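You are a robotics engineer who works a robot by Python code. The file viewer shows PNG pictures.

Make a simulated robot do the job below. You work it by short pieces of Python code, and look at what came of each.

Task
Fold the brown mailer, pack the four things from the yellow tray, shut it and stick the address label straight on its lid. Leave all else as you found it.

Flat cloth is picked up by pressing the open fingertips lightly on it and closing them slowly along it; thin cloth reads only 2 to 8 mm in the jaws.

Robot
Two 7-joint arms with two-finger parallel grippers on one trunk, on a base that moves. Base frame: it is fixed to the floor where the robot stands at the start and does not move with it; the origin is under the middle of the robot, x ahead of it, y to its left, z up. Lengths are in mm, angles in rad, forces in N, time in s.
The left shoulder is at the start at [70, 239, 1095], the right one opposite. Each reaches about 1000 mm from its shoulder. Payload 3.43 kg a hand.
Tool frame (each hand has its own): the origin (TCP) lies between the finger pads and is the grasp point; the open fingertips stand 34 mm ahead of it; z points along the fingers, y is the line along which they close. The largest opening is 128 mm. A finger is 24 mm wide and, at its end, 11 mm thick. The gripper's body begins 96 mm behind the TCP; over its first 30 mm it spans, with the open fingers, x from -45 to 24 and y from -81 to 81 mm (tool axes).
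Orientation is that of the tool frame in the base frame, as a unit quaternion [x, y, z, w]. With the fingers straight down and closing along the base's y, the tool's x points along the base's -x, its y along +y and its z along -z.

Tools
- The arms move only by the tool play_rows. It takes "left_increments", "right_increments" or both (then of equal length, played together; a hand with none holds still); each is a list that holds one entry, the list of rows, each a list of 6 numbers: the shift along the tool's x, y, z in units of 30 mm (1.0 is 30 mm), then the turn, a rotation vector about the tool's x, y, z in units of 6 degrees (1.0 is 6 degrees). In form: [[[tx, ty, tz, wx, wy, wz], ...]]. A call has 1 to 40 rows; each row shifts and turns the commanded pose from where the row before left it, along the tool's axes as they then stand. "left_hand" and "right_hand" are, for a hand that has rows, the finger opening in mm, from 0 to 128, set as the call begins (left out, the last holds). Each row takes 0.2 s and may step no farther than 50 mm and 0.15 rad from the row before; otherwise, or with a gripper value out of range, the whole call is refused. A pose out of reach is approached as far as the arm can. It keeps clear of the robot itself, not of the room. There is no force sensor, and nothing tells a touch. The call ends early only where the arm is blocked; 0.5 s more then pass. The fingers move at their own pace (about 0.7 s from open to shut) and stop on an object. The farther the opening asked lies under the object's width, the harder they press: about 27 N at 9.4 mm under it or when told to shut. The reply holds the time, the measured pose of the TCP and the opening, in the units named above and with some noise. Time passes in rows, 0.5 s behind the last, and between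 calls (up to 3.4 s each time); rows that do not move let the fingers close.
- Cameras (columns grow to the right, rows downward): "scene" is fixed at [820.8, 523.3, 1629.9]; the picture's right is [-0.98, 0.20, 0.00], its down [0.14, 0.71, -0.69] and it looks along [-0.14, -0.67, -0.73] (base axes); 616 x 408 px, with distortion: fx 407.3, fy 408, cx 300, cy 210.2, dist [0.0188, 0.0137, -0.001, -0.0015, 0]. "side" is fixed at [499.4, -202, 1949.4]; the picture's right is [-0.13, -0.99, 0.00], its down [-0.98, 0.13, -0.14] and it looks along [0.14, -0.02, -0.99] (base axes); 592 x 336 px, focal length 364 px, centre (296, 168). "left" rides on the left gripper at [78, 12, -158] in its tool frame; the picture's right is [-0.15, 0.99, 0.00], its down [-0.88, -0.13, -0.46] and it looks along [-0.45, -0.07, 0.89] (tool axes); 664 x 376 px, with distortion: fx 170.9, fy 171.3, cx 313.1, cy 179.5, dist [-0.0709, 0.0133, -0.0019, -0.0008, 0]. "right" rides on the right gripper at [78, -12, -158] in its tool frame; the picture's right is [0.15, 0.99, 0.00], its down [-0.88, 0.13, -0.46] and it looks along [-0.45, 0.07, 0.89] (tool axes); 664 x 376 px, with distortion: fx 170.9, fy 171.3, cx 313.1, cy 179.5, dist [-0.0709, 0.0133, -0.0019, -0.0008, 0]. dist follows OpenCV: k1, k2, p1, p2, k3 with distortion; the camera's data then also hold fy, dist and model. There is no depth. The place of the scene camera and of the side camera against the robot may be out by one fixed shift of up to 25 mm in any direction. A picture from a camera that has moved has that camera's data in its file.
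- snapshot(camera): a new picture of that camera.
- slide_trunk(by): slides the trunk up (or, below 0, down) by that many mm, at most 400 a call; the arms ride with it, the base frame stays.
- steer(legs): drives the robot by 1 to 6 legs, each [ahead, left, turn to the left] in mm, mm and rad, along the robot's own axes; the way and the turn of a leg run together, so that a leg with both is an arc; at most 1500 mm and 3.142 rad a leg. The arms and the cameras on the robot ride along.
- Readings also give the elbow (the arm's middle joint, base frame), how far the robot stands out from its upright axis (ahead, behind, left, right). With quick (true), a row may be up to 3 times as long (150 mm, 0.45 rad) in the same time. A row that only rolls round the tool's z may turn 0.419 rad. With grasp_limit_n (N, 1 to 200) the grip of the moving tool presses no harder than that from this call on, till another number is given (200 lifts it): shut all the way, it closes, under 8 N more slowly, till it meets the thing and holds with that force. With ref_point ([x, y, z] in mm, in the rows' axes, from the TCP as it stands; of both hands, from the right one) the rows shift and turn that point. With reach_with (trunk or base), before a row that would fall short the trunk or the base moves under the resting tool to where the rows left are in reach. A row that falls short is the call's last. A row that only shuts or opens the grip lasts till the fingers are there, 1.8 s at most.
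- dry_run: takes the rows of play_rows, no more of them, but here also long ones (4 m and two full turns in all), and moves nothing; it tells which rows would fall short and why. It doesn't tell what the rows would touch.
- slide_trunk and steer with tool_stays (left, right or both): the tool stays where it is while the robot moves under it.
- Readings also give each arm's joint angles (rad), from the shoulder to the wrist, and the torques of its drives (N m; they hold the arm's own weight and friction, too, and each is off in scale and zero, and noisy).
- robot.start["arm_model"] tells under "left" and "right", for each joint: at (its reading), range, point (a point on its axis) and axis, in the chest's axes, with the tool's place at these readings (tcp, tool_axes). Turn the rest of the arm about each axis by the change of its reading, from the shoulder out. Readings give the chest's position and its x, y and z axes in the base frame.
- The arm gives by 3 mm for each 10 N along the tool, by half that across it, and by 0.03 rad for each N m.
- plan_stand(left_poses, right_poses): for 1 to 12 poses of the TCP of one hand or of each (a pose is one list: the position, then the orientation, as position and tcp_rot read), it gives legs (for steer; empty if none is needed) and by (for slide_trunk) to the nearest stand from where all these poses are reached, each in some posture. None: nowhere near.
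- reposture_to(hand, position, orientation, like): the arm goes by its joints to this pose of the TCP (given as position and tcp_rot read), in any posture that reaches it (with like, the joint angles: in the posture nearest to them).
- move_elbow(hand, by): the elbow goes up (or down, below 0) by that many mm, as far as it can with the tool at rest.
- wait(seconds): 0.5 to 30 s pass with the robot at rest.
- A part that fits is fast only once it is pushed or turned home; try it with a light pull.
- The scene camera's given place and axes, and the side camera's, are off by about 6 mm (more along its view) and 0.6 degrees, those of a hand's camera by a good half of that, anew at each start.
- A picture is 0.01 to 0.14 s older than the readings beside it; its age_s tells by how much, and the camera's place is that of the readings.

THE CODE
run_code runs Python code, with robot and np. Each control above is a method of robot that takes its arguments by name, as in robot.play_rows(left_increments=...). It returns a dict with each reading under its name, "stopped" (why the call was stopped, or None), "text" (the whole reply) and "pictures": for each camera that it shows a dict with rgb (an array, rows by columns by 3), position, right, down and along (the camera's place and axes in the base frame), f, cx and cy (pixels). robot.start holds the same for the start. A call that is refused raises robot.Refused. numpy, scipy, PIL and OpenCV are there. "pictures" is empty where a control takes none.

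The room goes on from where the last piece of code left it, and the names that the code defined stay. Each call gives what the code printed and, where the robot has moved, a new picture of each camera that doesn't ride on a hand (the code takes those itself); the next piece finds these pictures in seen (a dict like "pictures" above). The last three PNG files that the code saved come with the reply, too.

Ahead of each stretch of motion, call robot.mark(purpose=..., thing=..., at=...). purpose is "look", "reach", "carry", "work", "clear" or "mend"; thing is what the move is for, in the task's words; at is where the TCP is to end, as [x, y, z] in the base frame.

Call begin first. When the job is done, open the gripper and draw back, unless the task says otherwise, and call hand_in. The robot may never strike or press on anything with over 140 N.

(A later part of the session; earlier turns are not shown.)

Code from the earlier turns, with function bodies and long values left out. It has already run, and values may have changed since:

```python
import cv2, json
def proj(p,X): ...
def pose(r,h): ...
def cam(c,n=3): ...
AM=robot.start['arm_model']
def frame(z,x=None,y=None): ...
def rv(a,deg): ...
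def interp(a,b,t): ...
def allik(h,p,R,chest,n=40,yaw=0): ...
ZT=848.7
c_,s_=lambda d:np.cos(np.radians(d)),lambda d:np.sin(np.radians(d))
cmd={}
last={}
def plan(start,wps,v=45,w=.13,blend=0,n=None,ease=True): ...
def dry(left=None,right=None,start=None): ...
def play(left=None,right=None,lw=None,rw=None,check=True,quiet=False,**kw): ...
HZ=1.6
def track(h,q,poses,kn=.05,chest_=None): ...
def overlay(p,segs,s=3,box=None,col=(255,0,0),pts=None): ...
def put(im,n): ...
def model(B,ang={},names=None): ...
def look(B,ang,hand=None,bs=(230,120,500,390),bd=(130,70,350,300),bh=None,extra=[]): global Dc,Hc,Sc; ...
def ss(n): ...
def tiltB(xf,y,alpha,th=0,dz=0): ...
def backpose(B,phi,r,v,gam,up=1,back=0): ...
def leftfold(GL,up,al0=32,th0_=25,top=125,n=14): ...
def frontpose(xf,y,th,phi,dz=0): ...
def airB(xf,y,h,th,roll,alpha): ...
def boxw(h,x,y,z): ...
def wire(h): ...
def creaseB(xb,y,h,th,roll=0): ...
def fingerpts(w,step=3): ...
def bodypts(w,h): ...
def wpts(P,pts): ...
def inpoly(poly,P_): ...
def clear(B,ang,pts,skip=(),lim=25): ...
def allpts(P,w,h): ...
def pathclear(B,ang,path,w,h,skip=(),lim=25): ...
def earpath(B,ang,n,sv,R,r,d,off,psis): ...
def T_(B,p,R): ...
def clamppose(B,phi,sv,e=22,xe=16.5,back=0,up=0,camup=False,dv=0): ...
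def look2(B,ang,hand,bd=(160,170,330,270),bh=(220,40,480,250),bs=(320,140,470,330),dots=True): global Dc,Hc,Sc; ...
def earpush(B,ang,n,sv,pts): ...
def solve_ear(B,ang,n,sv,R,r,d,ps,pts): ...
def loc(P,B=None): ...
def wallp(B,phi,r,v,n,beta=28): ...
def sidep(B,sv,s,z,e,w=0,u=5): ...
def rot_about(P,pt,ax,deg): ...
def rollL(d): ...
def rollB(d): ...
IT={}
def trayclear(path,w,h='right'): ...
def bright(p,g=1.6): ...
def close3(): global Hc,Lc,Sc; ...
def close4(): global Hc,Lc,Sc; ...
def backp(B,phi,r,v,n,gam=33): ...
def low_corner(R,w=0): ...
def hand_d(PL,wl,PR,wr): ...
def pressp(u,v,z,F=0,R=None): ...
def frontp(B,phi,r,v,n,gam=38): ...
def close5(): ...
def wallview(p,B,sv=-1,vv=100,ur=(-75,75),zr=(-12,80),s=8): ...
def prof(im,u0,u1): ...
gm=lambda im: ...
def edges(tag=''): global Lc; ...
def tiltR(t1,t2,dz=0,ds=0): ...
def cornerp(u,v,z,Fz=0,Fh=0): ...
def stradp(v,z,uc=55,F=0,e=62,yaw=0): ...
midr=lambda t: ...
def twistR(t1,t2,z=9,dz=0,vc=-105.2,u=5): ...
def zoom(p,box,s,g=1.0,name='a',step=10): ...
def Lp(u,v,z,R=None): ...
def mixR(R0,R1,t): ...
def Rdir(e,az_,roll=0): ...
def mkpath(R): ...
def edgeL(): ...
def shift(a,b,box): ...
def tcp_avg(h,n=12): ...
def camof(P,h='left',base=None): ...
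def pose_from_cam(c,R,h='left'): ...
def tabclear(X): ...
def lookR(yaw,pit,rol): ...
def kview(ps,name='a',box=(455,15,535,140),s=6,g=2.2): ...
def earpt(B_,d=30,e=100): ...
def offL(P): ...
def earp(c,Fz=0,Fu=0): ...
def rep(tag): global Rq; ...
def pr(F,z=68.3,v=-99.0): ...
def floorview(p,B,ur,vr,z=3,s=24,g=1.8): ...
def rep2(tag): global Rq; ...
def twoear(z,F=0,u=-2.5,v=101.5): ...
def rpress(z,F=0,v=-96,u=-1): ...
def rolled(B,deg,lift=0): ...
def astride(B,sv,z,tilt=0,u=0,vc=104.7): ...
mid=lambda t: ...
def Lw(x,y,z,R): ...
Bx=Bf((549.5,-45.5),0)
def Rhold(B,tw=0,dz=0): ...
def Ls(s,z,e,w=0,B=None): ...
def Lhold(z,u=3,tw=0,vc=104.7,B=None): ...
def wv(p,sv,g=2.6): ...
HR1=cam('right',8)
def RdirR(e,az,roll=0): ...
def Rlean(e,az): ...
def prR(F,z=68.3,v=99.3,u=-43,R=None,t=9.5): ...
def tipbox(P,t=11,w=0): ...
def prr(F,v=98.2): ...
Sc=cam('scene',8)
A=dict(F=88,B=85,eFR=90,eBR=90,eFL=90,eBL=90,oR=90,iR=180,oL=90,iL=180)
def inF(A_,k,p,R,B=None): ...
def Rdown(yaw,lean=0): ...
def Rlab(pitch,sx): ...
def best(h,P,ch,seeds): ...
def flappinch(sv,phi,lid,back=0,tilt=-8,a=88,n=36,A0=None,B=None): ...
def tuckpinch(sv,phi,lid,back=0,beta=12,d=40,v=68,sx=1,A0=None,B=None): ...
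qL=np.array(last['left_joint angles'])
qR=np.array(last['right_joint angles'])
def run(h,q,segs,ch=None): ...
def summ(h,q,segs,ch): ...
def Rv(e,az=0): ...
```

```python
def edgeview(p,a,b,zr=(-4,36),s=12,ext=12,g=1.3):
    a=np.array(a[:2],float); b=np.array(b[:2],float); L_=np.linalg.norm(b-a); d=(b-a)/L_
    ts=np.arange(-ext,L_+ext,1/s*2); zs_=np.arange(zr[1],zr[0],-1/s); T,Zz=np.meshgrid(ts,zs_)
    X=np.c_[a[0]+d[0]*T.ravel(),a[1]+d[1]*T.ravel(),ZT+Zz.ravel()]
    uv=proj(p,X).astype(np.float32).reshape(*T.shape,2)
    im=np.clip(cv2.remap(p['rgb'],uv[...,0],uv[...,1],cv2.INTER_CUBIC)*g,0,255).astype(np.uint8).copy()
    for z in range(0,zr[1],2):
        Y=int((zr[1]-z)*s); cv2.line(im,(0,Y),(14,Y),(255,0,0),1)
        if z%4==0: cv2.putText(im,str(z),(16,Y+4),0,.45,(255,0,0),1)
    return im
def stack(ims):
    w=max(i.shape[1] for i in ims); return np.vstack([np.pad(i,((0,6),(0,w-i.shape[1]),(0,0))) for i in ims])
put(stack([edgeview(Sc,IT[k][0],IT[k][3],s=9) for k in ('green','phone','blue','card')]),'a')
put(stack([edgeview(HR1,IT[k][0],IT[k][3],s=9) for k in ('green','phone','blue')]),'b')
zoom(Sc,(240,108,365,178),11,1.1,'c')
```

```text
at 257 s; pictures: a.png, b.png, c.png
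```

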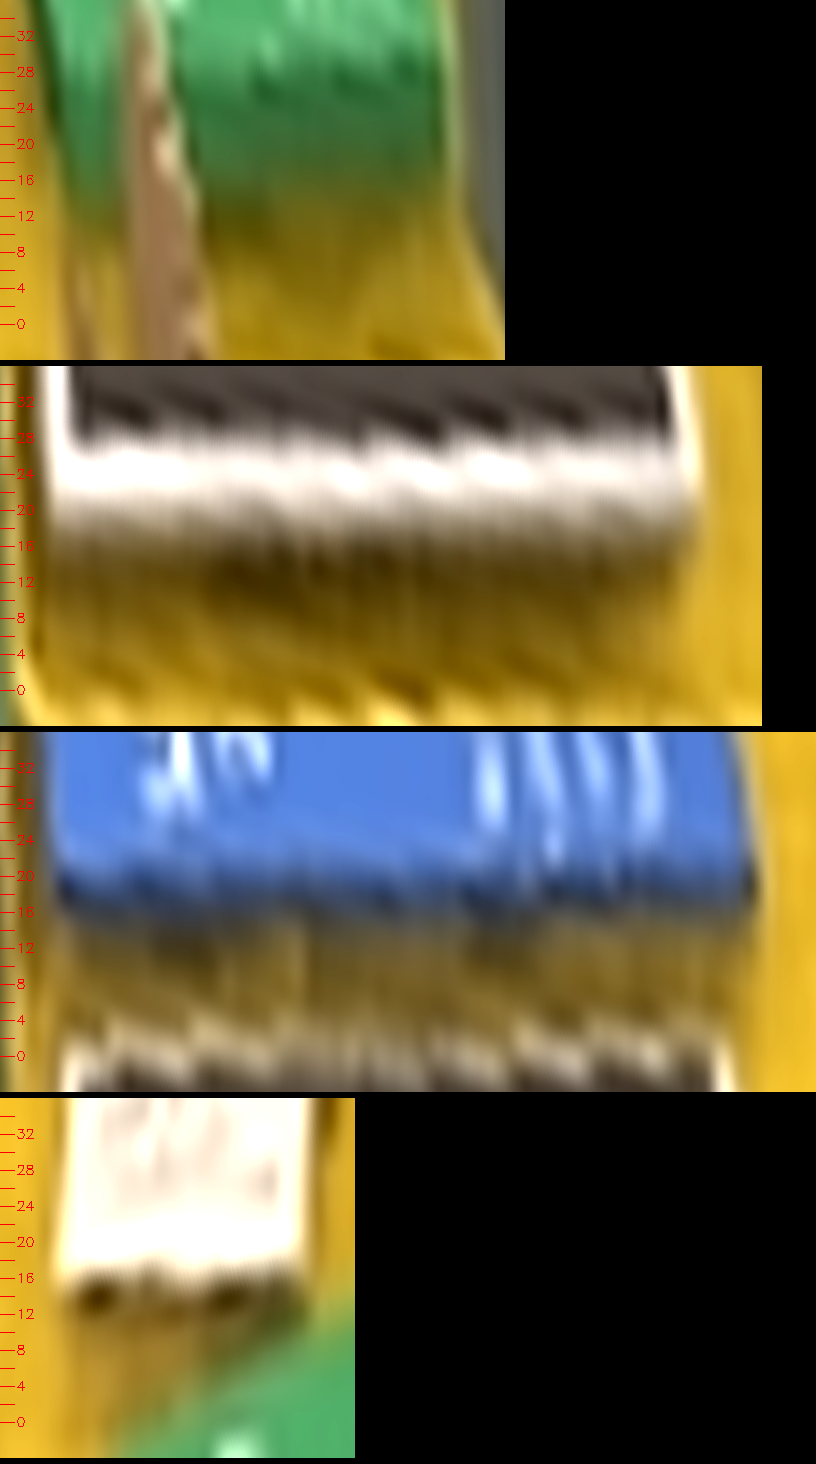

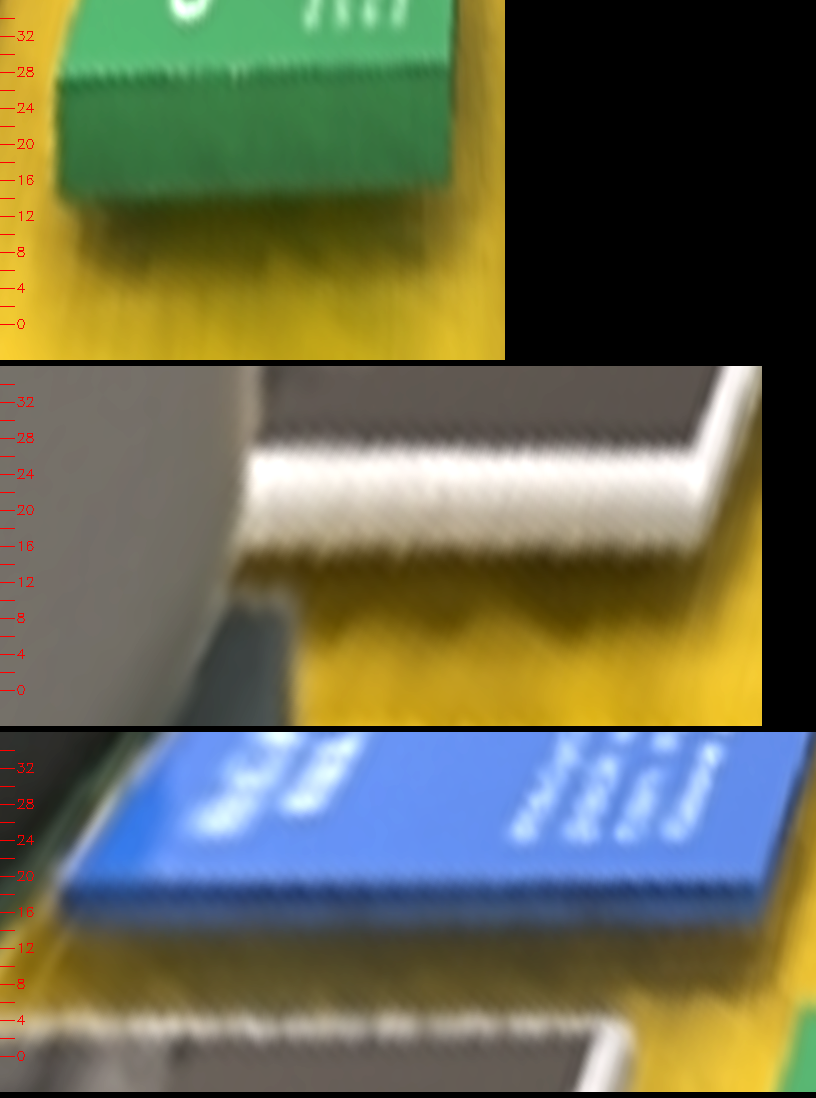

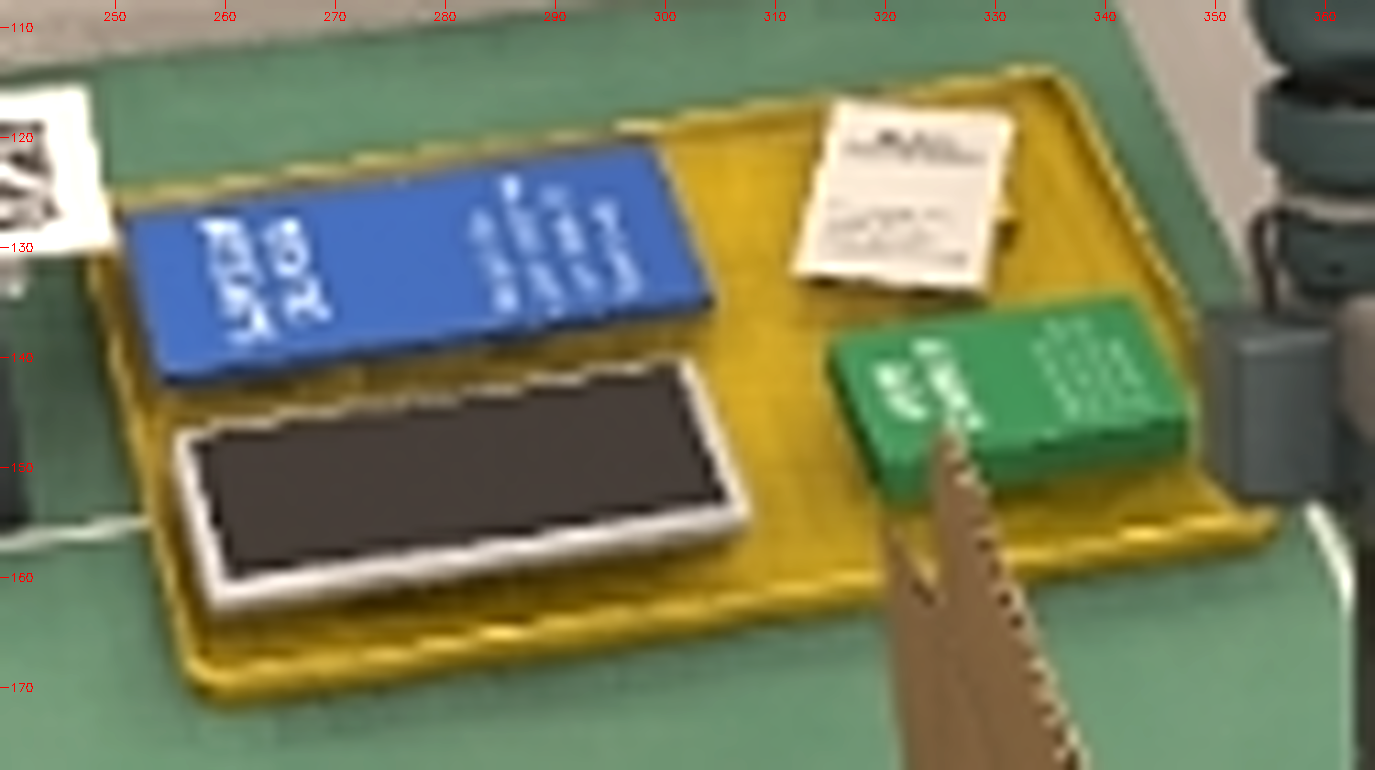

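```python
def toloc(P): return np.round(Bx[1].T@(P[0]+34*P[1][:,2]-Bx[0]),1)
Pk0=flappinch(1,0,0,60); Lpark=(Pk0[0]+[10,85,0],Pk0[1])
pL=plan(cmd['left'],[Lhold(85),(np.array([570,130,1050.]),mixR(cmd['left'][1],Lpark[1],.5)),Lpark],v=32,w=.12,blend=1.5)
Hph=Lw(690,-413.4,62,Rdown(2.4,3))
pR=plan(cmd['right'],[Lp(-18,-110,118,Rlean(78,2)),Lw(560,-290,115,Rdown(1,0)),Hph],v=40,w=.12,blend=2)
print(len(pL),len(pR),dry(pL,pR))
print(pathclear(Bx,A,pL[3:],17,'left',lim=40),pathclear(Bx,A,pR,86,'right',lim=40),[toloc(P).tolist() for P in pL[:5]])
n=max(len(pL),len(pR)); print(min(hand_d(pL[min(i,len(pL)-1)],20,pR[min(i,len(pR)-1)],86)[0] for i in range(n)))
print(summ('right',qR,[pR],last['chest position']),summ('left',qL,[pL],last['chest position']))
```

```text
18 12 every row is in reach
{'eBL': 34.9, 'tuck': 32.3, 'oL': 29.3, 'iL': 29.0, 'dL': 31.3} {'F': 39.1, 'eFR': 8.8, 'eBR': 23.4, 'oR': 5.4, 'iR': 7.0} [[3.0, 102.7, 20.2], [3.0, 102.7, 40.4], [3.1, 103.3, 70.6], [5.3, 112.2, 93.7], [7.8, 123.1, 105.8]]
59.2
(array([ 1.31,  0.84, -1.55,  0.92,  1.53, -1.28,  0.05]), '0.63/-468') (array([ 1.68,  0.15, -1.81,  1.22, -1.38,  1.57, -0.54]), '0.44/359')
at 257 s; pictures: scene, side
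```

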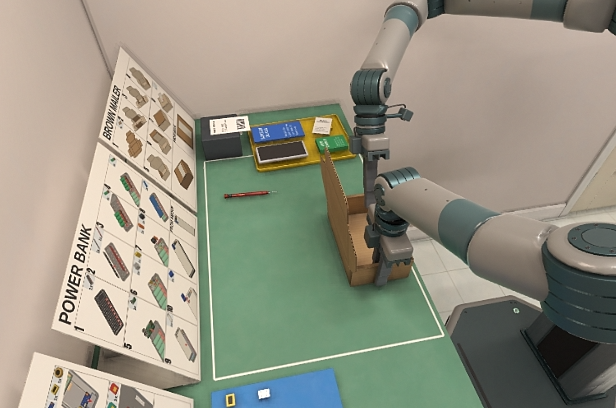

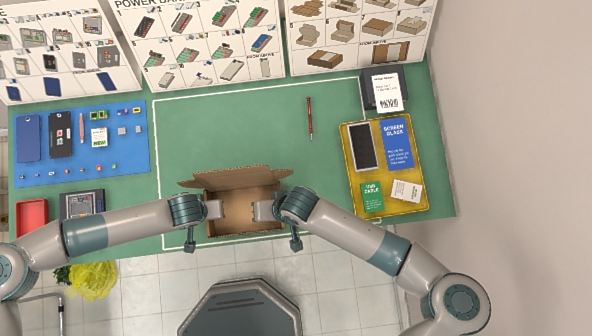

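```python
pL=plan(cmd['left'],[Lhold(98),(np.array([575,135,1060.]),mixR(cmd['left'][1],Lpark[1],.5)),Lpark],v=34,w=.135,blend=1.3)
pR=plan(cmd['right'],[Lp(-17,-62,120,Rlean(76,2)),Lw(560,-290,120,Rdown(1,0)),Hph],v=40,w=.12,blend=1.5,n=len(pL))
print(len(pL),pathclear(Bx,A,pR,84,'right',lim=40),[toloc(P).tolist() for P in pL[:5]])
robot.mark(purpose='reach',thing='phone',at=Lw(692.7,-413.4,17,Rdown(2.4,3))[0].round().tolist())
play(left=pL,right=pR,lw=22,rw=84)
HR6=cam('right',6)
def rect(k): return [np.array(list(IT[k])+[IT[k][0]])]
put(overlay(HR6,rect('phone')+rect('blue')+rect('green')+rect('card')+rect('label'),4,(130,20,470,270)),'a')
```

```text
16 {'F': 39.3, 'eFR': 12.8, 'eBR': 24.4, 'oR': 12.3, 'iR': 6.6} [[3.0, 102.7, 21.4], [3.0, 102.7, 44.1], [3.0, 102.8, 77.9], [5.7, 112.2, 105.7], [9.6, 126.0, 119.6]]
left tip [ 645.34  166.4  1063.35] err [0.83 2.68 3.44] rot [ 0.11 -0.28 -0.16] w 22.2 q [ 1.75  0.15 -1.91  1.25 -1.31  1.5  -0.54] elb [465.7, 399.3, 1401.7]
right tip [ 689.3  -414.16  911.84] err [-0.62 -0.73  1.15] rot [-0.07  0.13  0.01] w 83.8 q [ 1.41  0.85 -1.72  0.96  1.63 -1.23  0.07] elb [345.2, -414.4, 1279.2]
t 261.5 chest [-20.8, 123.6, 1335.4]
at 262 s; pictures: scene, side, a.png
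```

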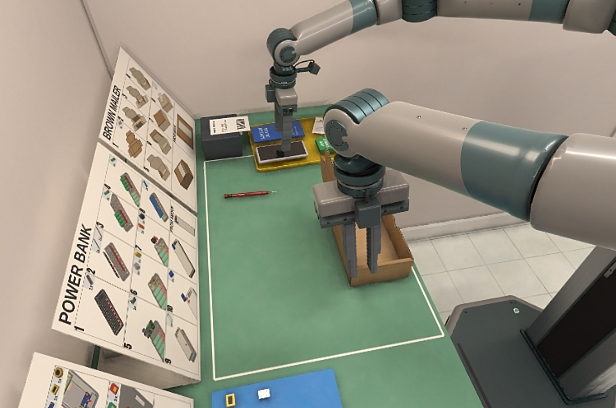

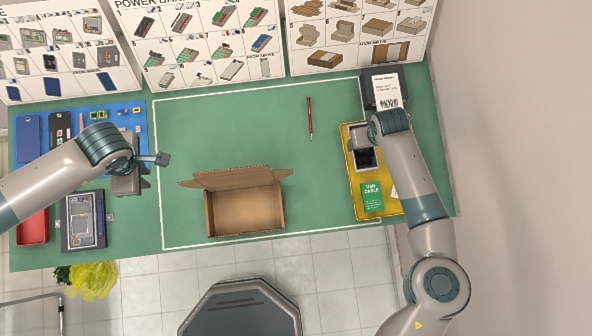

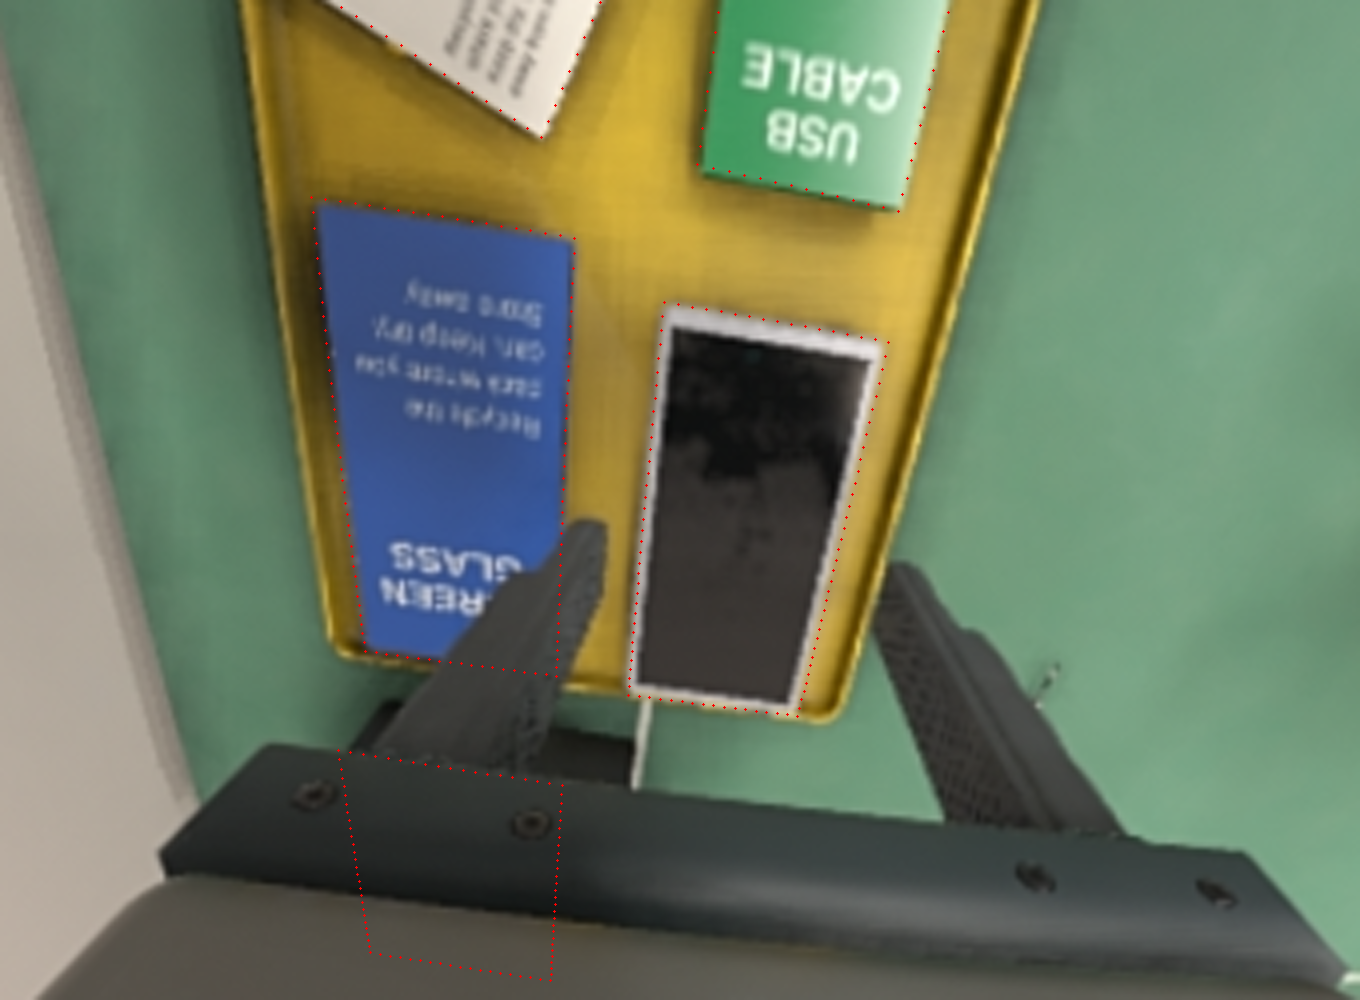

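```python
look(Bx,A)
Gph=Lw(693.3,-412.7,14.6,Rdown(2.4,2))
robot.mark(purpose='reach',thing='phone',at=Gph[0].round().tolist())
play(right=plan(cmd['right'],[Gph],v=16),rw=84)
play(right=[Gph],rw=0,grasp_limit_n=22)
HR7=cam('right',4)
put(overlay(HR7,rect('phone')+rect('blue')+rect('green')+rect('card'),4,(130,0,470,250)),'c')
```

```text
right tip [ 693.45 -413.27  862.63] err [-0.01 -0.75 -0.68] rot [ 0.31 -0.29  0.01] w 83.7 q [ 1.32  0.78 -1.7   0.83  1.65 -1.18  0.  ] elb [359.2, -391.7, 1249.2]
t 263.2 chest [-20.7, 123.8, 1335.4]
right tip [ 691.89 -412.98  865.62] err [-1.31 -0.25  2.32] rot [-0.05  0.17  0.12] w 71.6 q [ 1.35  0.78 -1.76  0.84  1.68 -1.17  0.01] elb [361.9, -393.4, 1254.5]
t 264.9 chest [-19.0, 122.8, 1331.7]
at 265 s; pictures: scene, side, a.png, b.png, c.png
```

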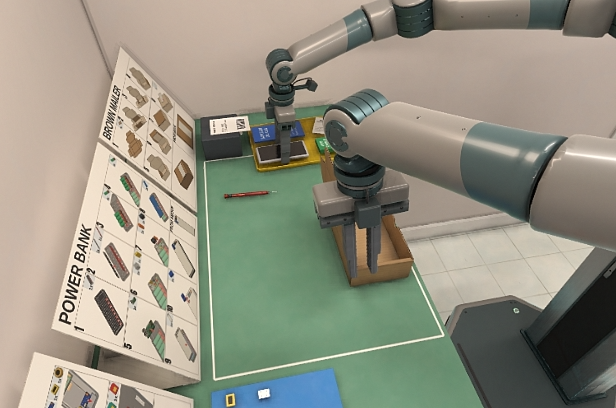

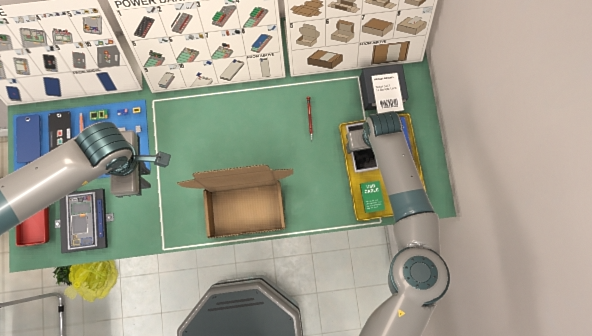

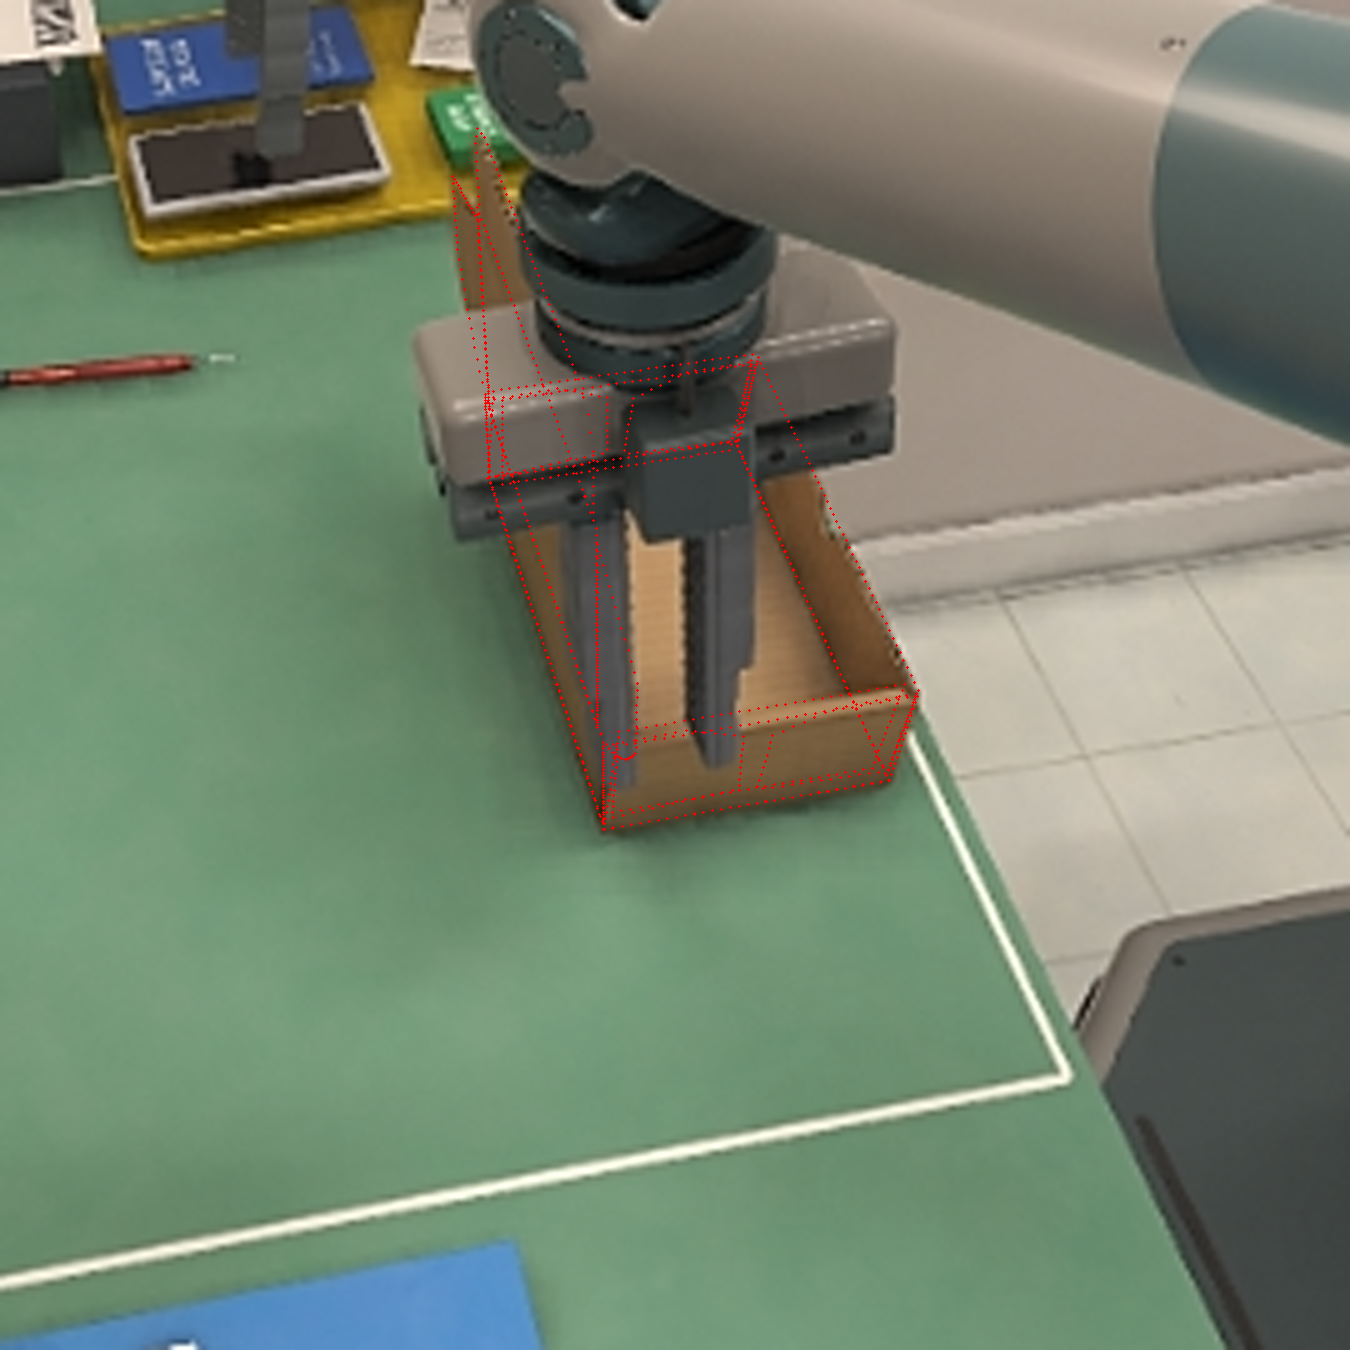

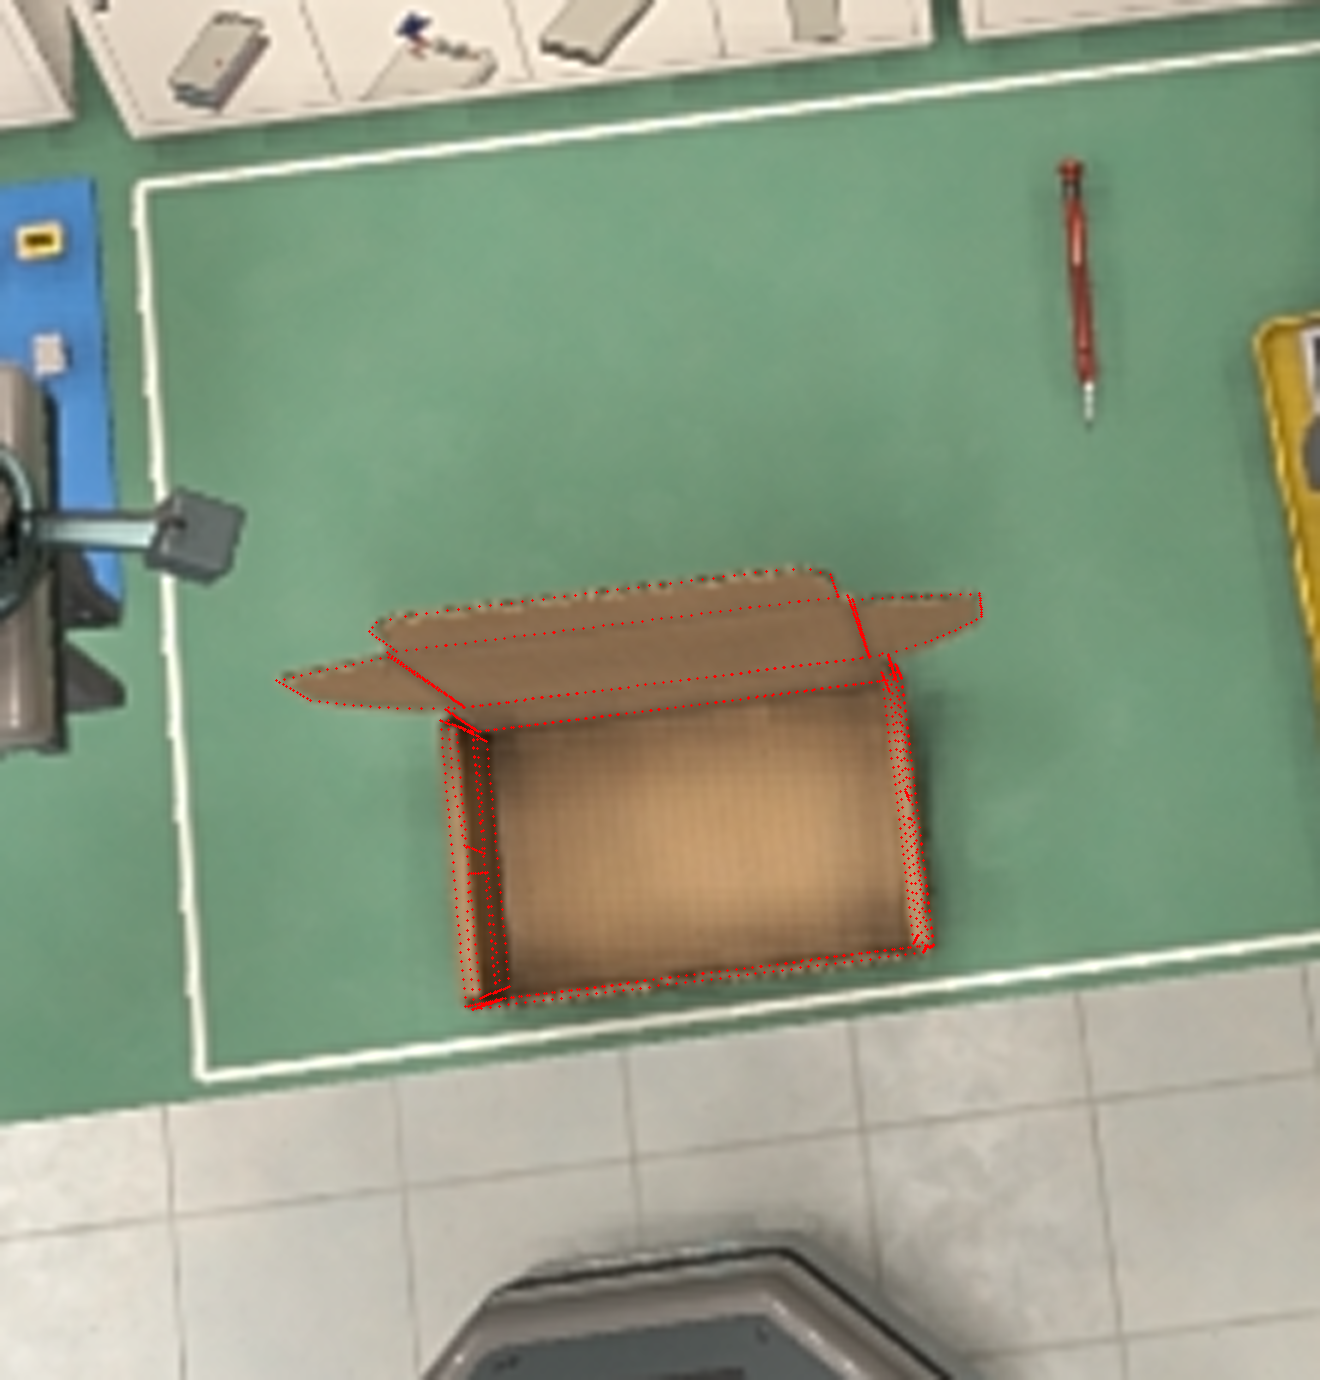

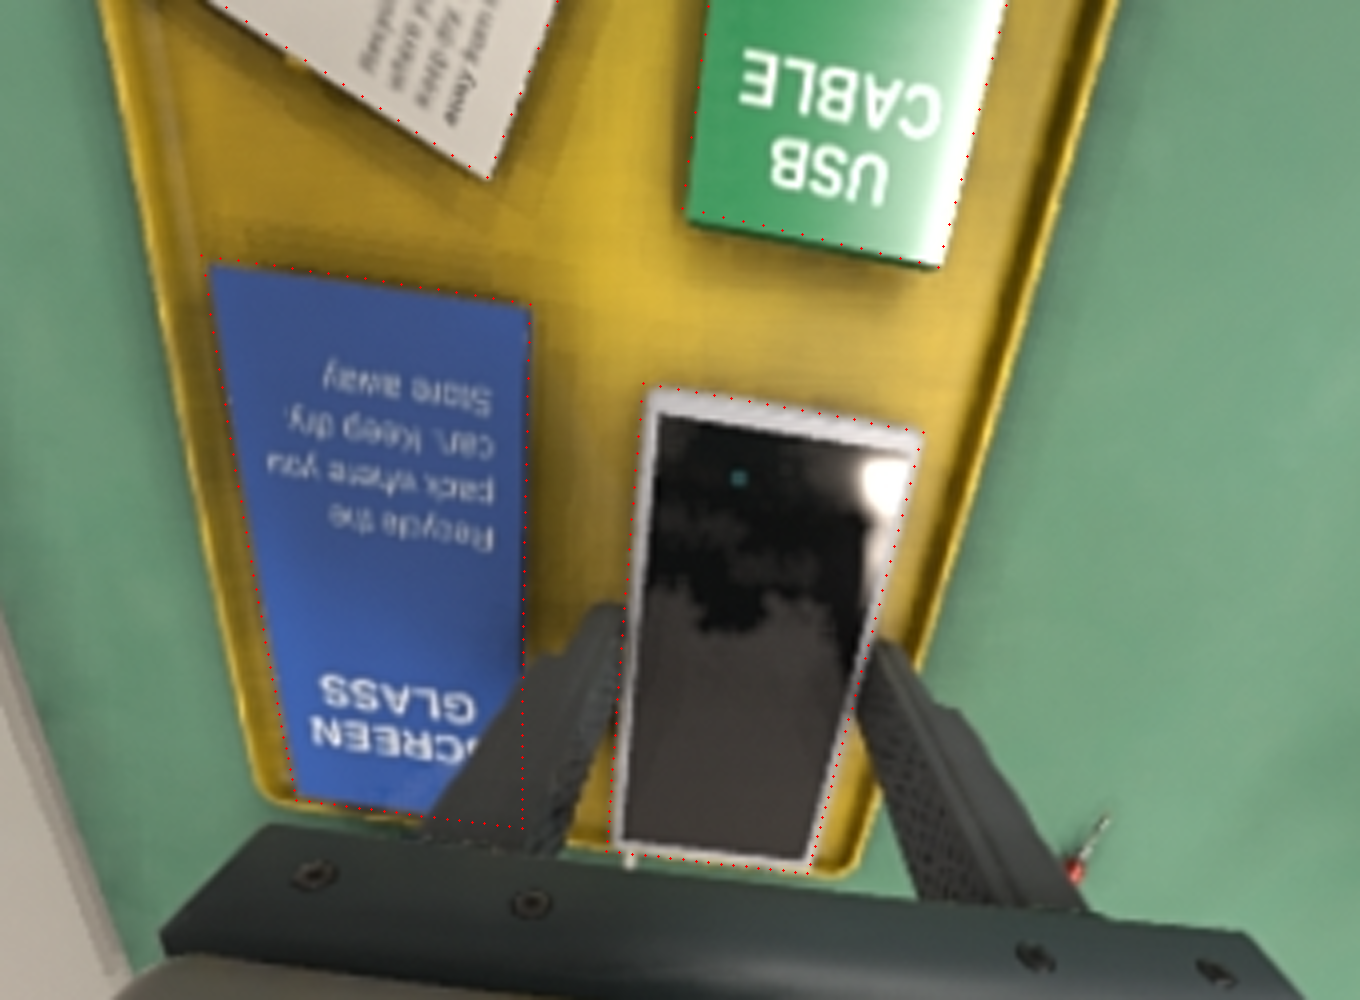

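```python
r=robot.snapshot(camera='right'); print(r['text'][:600])
HR7=cam('right',6); zoom(HR7,(265,130,375,200),12,1.4,'a')
```

```text
taken
at 265 s; pictures: a.png
```

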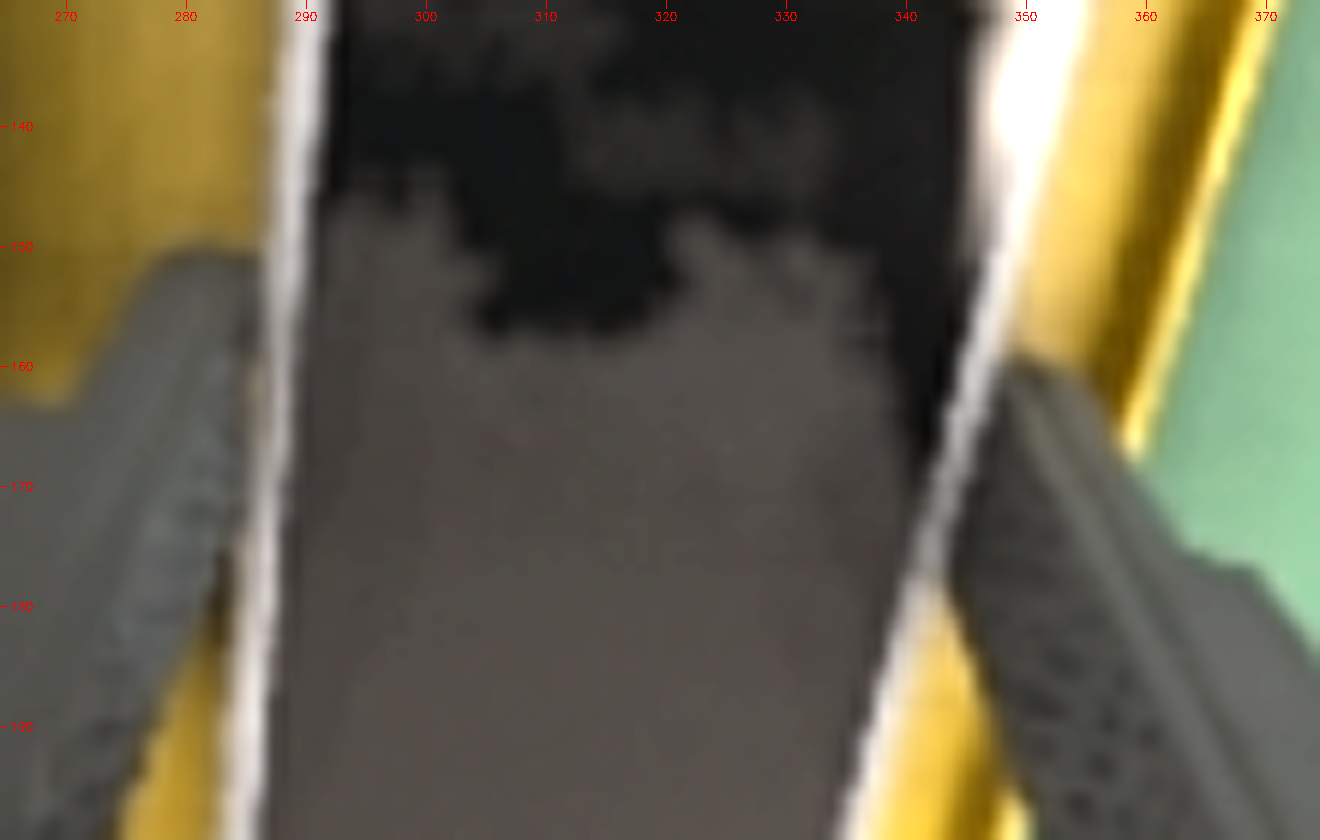

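```python
def itempts(G,k,th):
    """outline of item k in the tool frame of grasp G"""
    C=np.array(IT[k]); X=np.vstack([np.linspace(C[i],C[(i+1)%4],12) for i in range(4)]); X[:,2]=C[:,2].mean(); X=np.vstack([X,X-[0,0,th]])
    return (X-G[0])@G[1]
def carrycheck(path,pts,w):
    o={}
    for P in path:
        for k_,v in clear(Bx,A,np.vstack([wpts(P,pts),allpts(P,w,'right')]),('base',),30).items(): o[k_]=min(v,o.get(k_,99))
    return o
Gm=pose(last,'right'); ip=itempts(Gm,'phone',8)
up=Lw(688,-410,62,Rdown(4,2))
Dph=Lp(2,.7,5.2,Rdown(90,2))
p1=plan(cmd['right'],[up],v=22)
p2=plan(up,[Lw(610,-310,108,Rdown(40,2)),Lp(0,-110,105,Rdown(84,2)),Lp(1,-2,92,Rdown(90,2)),Lp(2,.7,40,Rdown(90,2))],v=34,w=.13,blend=1.3)
print(len(p2),carrycheck(p2+[Dph],ip,72),min(hand_d(pose(last,'left'),22,P,72)[0] for P in p2),summ('right',np.array(last['right_joint angles']),[p1+p2],last['chest position']))
robot.mark(purpose='carry',thing='phone',at=Dph[0].round().tolist())
play(right=p1)
HR8=cam('right',3); zoom(HR8,(130,0,470,250),3,1.0,'a')
print(np.round(shift(HR7,HR8,(280,90,365,215)),2) if last['right_width']>60 else 'lost')
```

```text
18 {'dR': 1.0, 'lid': 8.8, 'tuck': 20.3, 'iR': 29.2, 'F': 17.2, 'B': 15.7, 'iL': 27.1, 'table': 4.5} 82.5 (array([ 1.28,  0.64, -1.63,  1.78,  1.31, -1.36, -0.4 ]), '0.59/-456')
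right tip [ 686.49 -410.42  910.62] err [-1.62 -0.32 -0.08] rot [-0.18 -0.19 -0.1 ] w 71.6 q [ 1.42  0.85 -1.75  0.97  1.64 -1.23  0.05] elb [344.0, -414.9, 1279.5]
t 267.1 chest [-19.0, 122.8, 1331.8]
Traceback (most recent call last):
  File "code185", line 19, in <module>
    print(np.round(shift(HR7,HR8,(280,90,365,215)),2) if last['right_width']>60 else 'lost')
          ~~~~~~~~^^^^^^^^^^^^^^^^^^^^^^^^^^^^^^^^^^^
ValueError: setting an array element with a sequence. The requested array has an inhomogeneous shape after 1 dimensions. The detected shape was (2,) + inhomogeneous part.
at 267 s; pictures: scene, side, a.png
```

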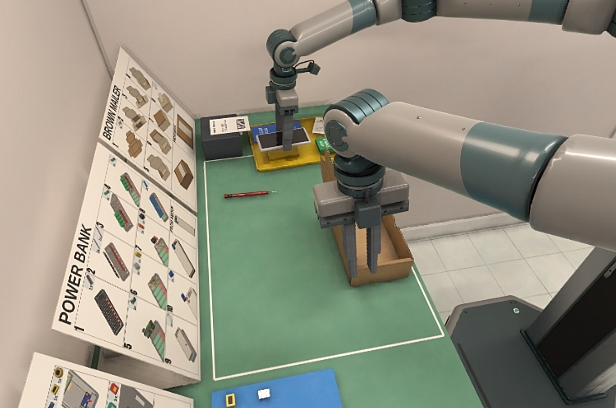

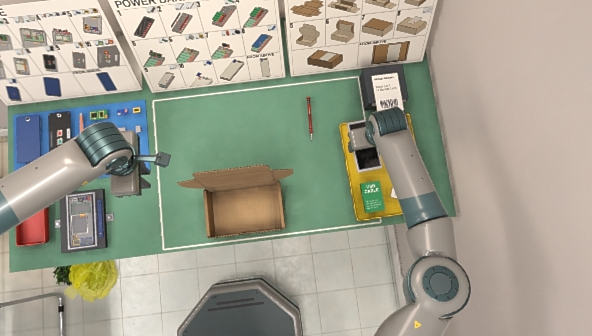

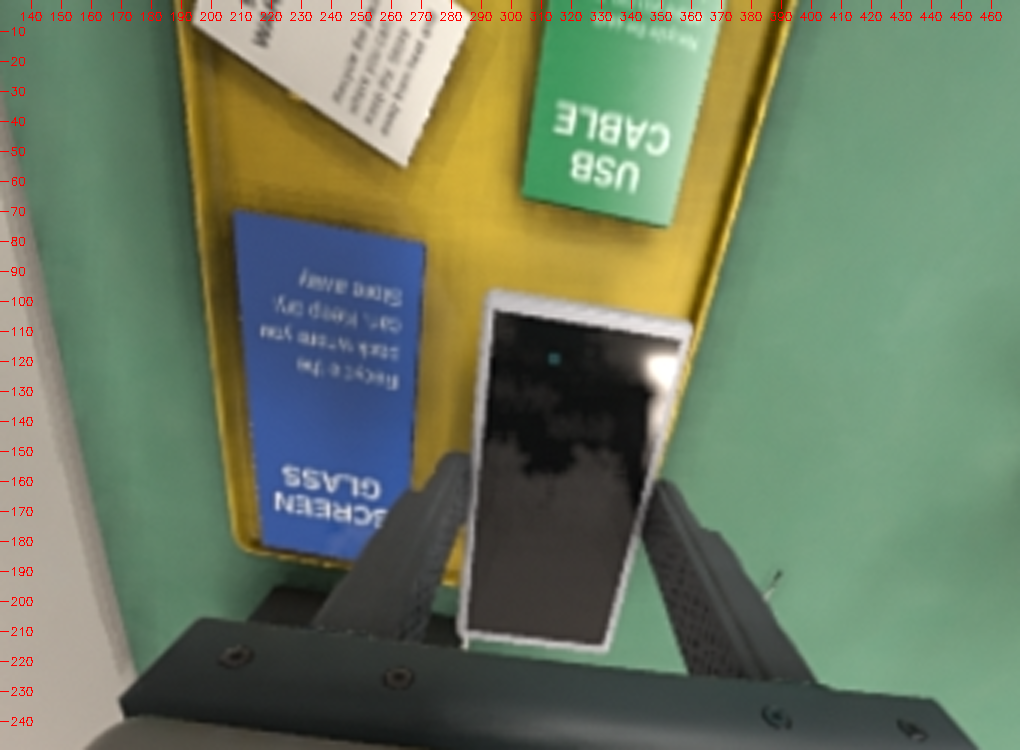

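```python
def carry(start,D,yaw0,lean,zt=100):
    u,v,z=toloc(D)
    return plan(start,[Lp(-5,-265,zt+5,Rdown(yaw0+(90-yaw0)*.6,lean)),Lp(-18,-110,zt+3,Rdown(88,lean)),Lp(u-3,v-4,zt-8,Rdown(90,lean)),Lp(u,v,z+28,Rdown(90,lean))],v=36,w=.13,blend=1.3)
p2=carry(up,Dph,4,2); p3=plan(p2[-1],[Dph],v=9)
# one flowing path: slow down for the last 30 mm
p2=p2[:-1]+plan(p2[-2],[Dph],v=9)[0:]
print(len(p2),carrycheck(p2,ip,72),summ('right',np.array(last['right_joint angles']),[p2],last['chest position']))
print([toloc(P).tolist() for P in p2[-11:]])
```

```text
24 {'dR': 27.4, 'lid': 15.1, 'tuck': 20.6, 'iR': 27.8, 'F': 17.2, 'B': 15.7, 'iL': 27.1, 'table': 4.5} (array([ 1.22,  0.63, -1.64,  1.73,  1.26, -1.32, -0.42]), '0.59/-486')
[[-9.5, -56.4, 97.5], [-3.9, -21.6, 93.7], [0.2, -1.7, 68.5], [1.4, -0.1, 44.8], [1.4, -0.0, 42.2], [1.5, 0.1, 36.9], [1.6, 0.2, 29.0], [1.8, 0.4, 21.1], [1.9, 0.5, 13.1], [2.0, 0.6, 7.8], [2.0, 0.7, 5.2]]
at 267 s; pictures: none, as the robot has not moved
```

```python
def flow(start,wps,v=38,w=.13,blend=1.3,s0=.3,s1=.1,a0=.33,a1=.13):
    """dense path, then rows that speed up from s0 and slow to s1 (fractions of full speed)"""
    D=[start]+plan(start,wps,v=v/10,w=w/10,blend=blend*10,ease=False); N=(len(D)-1)/10
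    s=np.linspace(0,N,400); sp=np.minimum(1,np.minimum(np.sqrt(s0**2+2*a0*s),np.sqrt(s1**2+2*a1*(N-s))))
    t=np.r_[0,np.cumsum(np.diff(s)/(.5*(sp[1:]+sp[:-1])))]; n=max(1,int(np.ceil(t[-1])))
    out=[]
    for x in np.interp(np.arange(1,n+1)*t[-1]/n,t,s)*10:
        i=min(len(D)-2,int(x)); out.append(interp(D[i],D[i+1],min(1,x-i)))
    return out
def carry(start,D,yaw0,lean,zt=100,pre=[]):
    u,v,z=toloc(D)
    return flow(start,pre+[Lp(-5,-265,zt+5,Rdown(yaw0+(90-yaw0)*.6,lean)),Lp(-18,-110,zt+3,Rdown(88,lean)),Lp(u-2,v-2,zt-8,Rdown(90,lean)),D],s1=.05,a1=.12)
p2=carry(up,Dph,4,2)
print(len(p2),carrycheck(p2,ip,72),[toloc(P).tolist() for P in p2[-10:]])
robot.mark(purpose='carry',thing='phone',at=Dph[0].round().tolist())
play(right=p2)
HR9=cam('right',4); put(overlay(HR9,list(model(Bx,A).values()),4,(150,30,480,260)),'a')
```

```text
21 {'lid': 15.1, 'tuck': 20.6, 'F': 17.2, 'B': 15.7, 'iL': 27.1, 'iR': 28.8, 'table': 4.5} [[-16.7, -115.6, 102.8], [-12.8, -78.5, 99.8], [-7.1, -43.9, 96.3], [-2.1, -14.1, 91.4], [0.5, -0.9, 70.2], [1.0, -0.3, 48.3], [1.4, 0.1, 30.9], [1.7, 0.4, 17.9], [1.9, 0.6, 9.3], [2.0, 0.7, 5.2]]
right tip [550.45 -44.   854.52] err [-1.1   0.69  0.62] rot [ 0.19 -0.08  0.08] w 71.6 q [ 1.36  0.61 -1.84  1.75  1.33 -1.19 -0.37] elb [402.2, -335.0, 1250.0]
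t 271.7 chest [-20.1, 124.5, 1335.1]
at 272 s; pictures: scene, side, a.png
```

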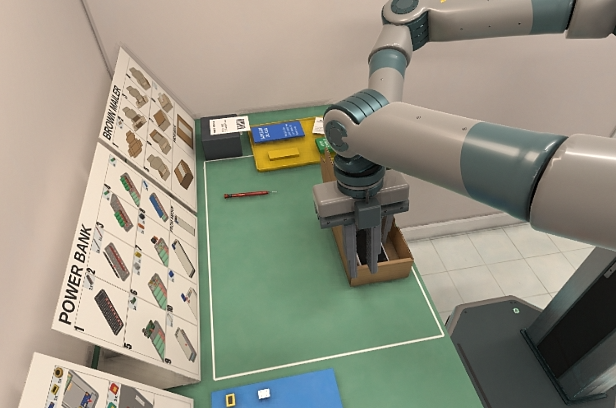

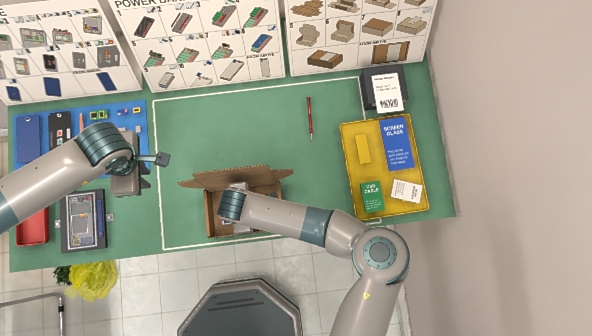

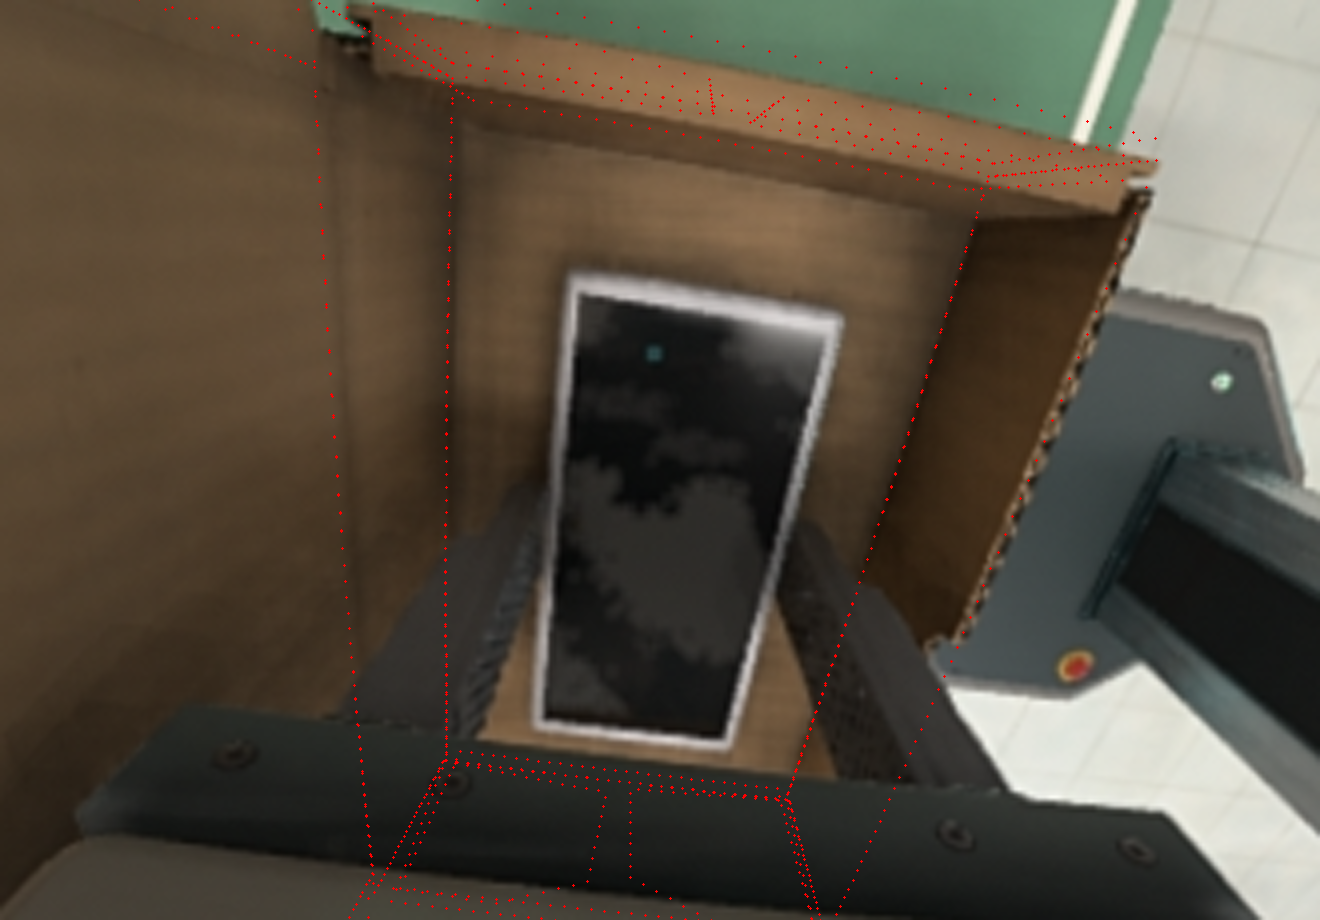

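```python
Dph2=Lp(2,.7,3.0,Rdown(90,2))
play(right=[Dph2],quiet=True)
Hgl=Lw(686,-517,52,Rdown(2.2,7))
def back(start,H,yaw1,lean0,lean1,zt=100,yaw0=90):
    u,v,z=toloc(start)
    return flow(start,[Lp(u,v,zt-12,Rdown(yaw0,lean0)),Lp(-18,-110,zt+3,Rdown(yaw0-.1*(yaw0-yaw1),lean0)),Lp(-5,-265,zt+3,Rdown(yaw1+(yaw0-yaw1)*.55,(lean0+lean1)/2)),H],v=42,w=.14,s0=.15,a0=.25,s1=.2,a1=.25)
p=[Dph2]+back(Dph2,Hgl,2.2,2,7)
print(len(p),pathclear(Bx,A,p,90,'right',('base',)),summ('right',np.array(last['right_joint angles']),[p],last['chest position']))
robot.mark(purpose='reach',thing='screen glass',at=Lw(689,-517,14,Rdown(2.2,7))[0].round().tolist())
play(right=p,rw=90)
HR10=cam('right',6)
put(overlay(HR10,rect('blue')+rect('green')+rect('card')+rect('label'),4,(150,0,480,250)),'a')
Dc=cam('side'); put(overlay(Dc,list(model(Bx,A).values()),6,(170,150,300,250)),'b')
```

```text
19 {'F': 8.1, 'B': 6.5, 'lid': 8.0, 'tuck': 19.3, 'table': 2.6} (array([ 1.25,  0.84, -1.43,  0.62,  1.57, -1.23, -0.28]), '0.58/-490')
right tip [ 684.5  -518.56  899.84] err [-1.36 -1.54 -0.85] rot [-0.02  0.23 -0.02] w 89.7 q [ 1.34  0.87 -1.66  0.67  1.72 -1.17 -0.26] elb [333.8, -422.1, 1263.7]
t 276.7 chest [-19.7, 123.2, 1336.2]
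at 277 s; pictures: scene, side, a.png, b.png
```

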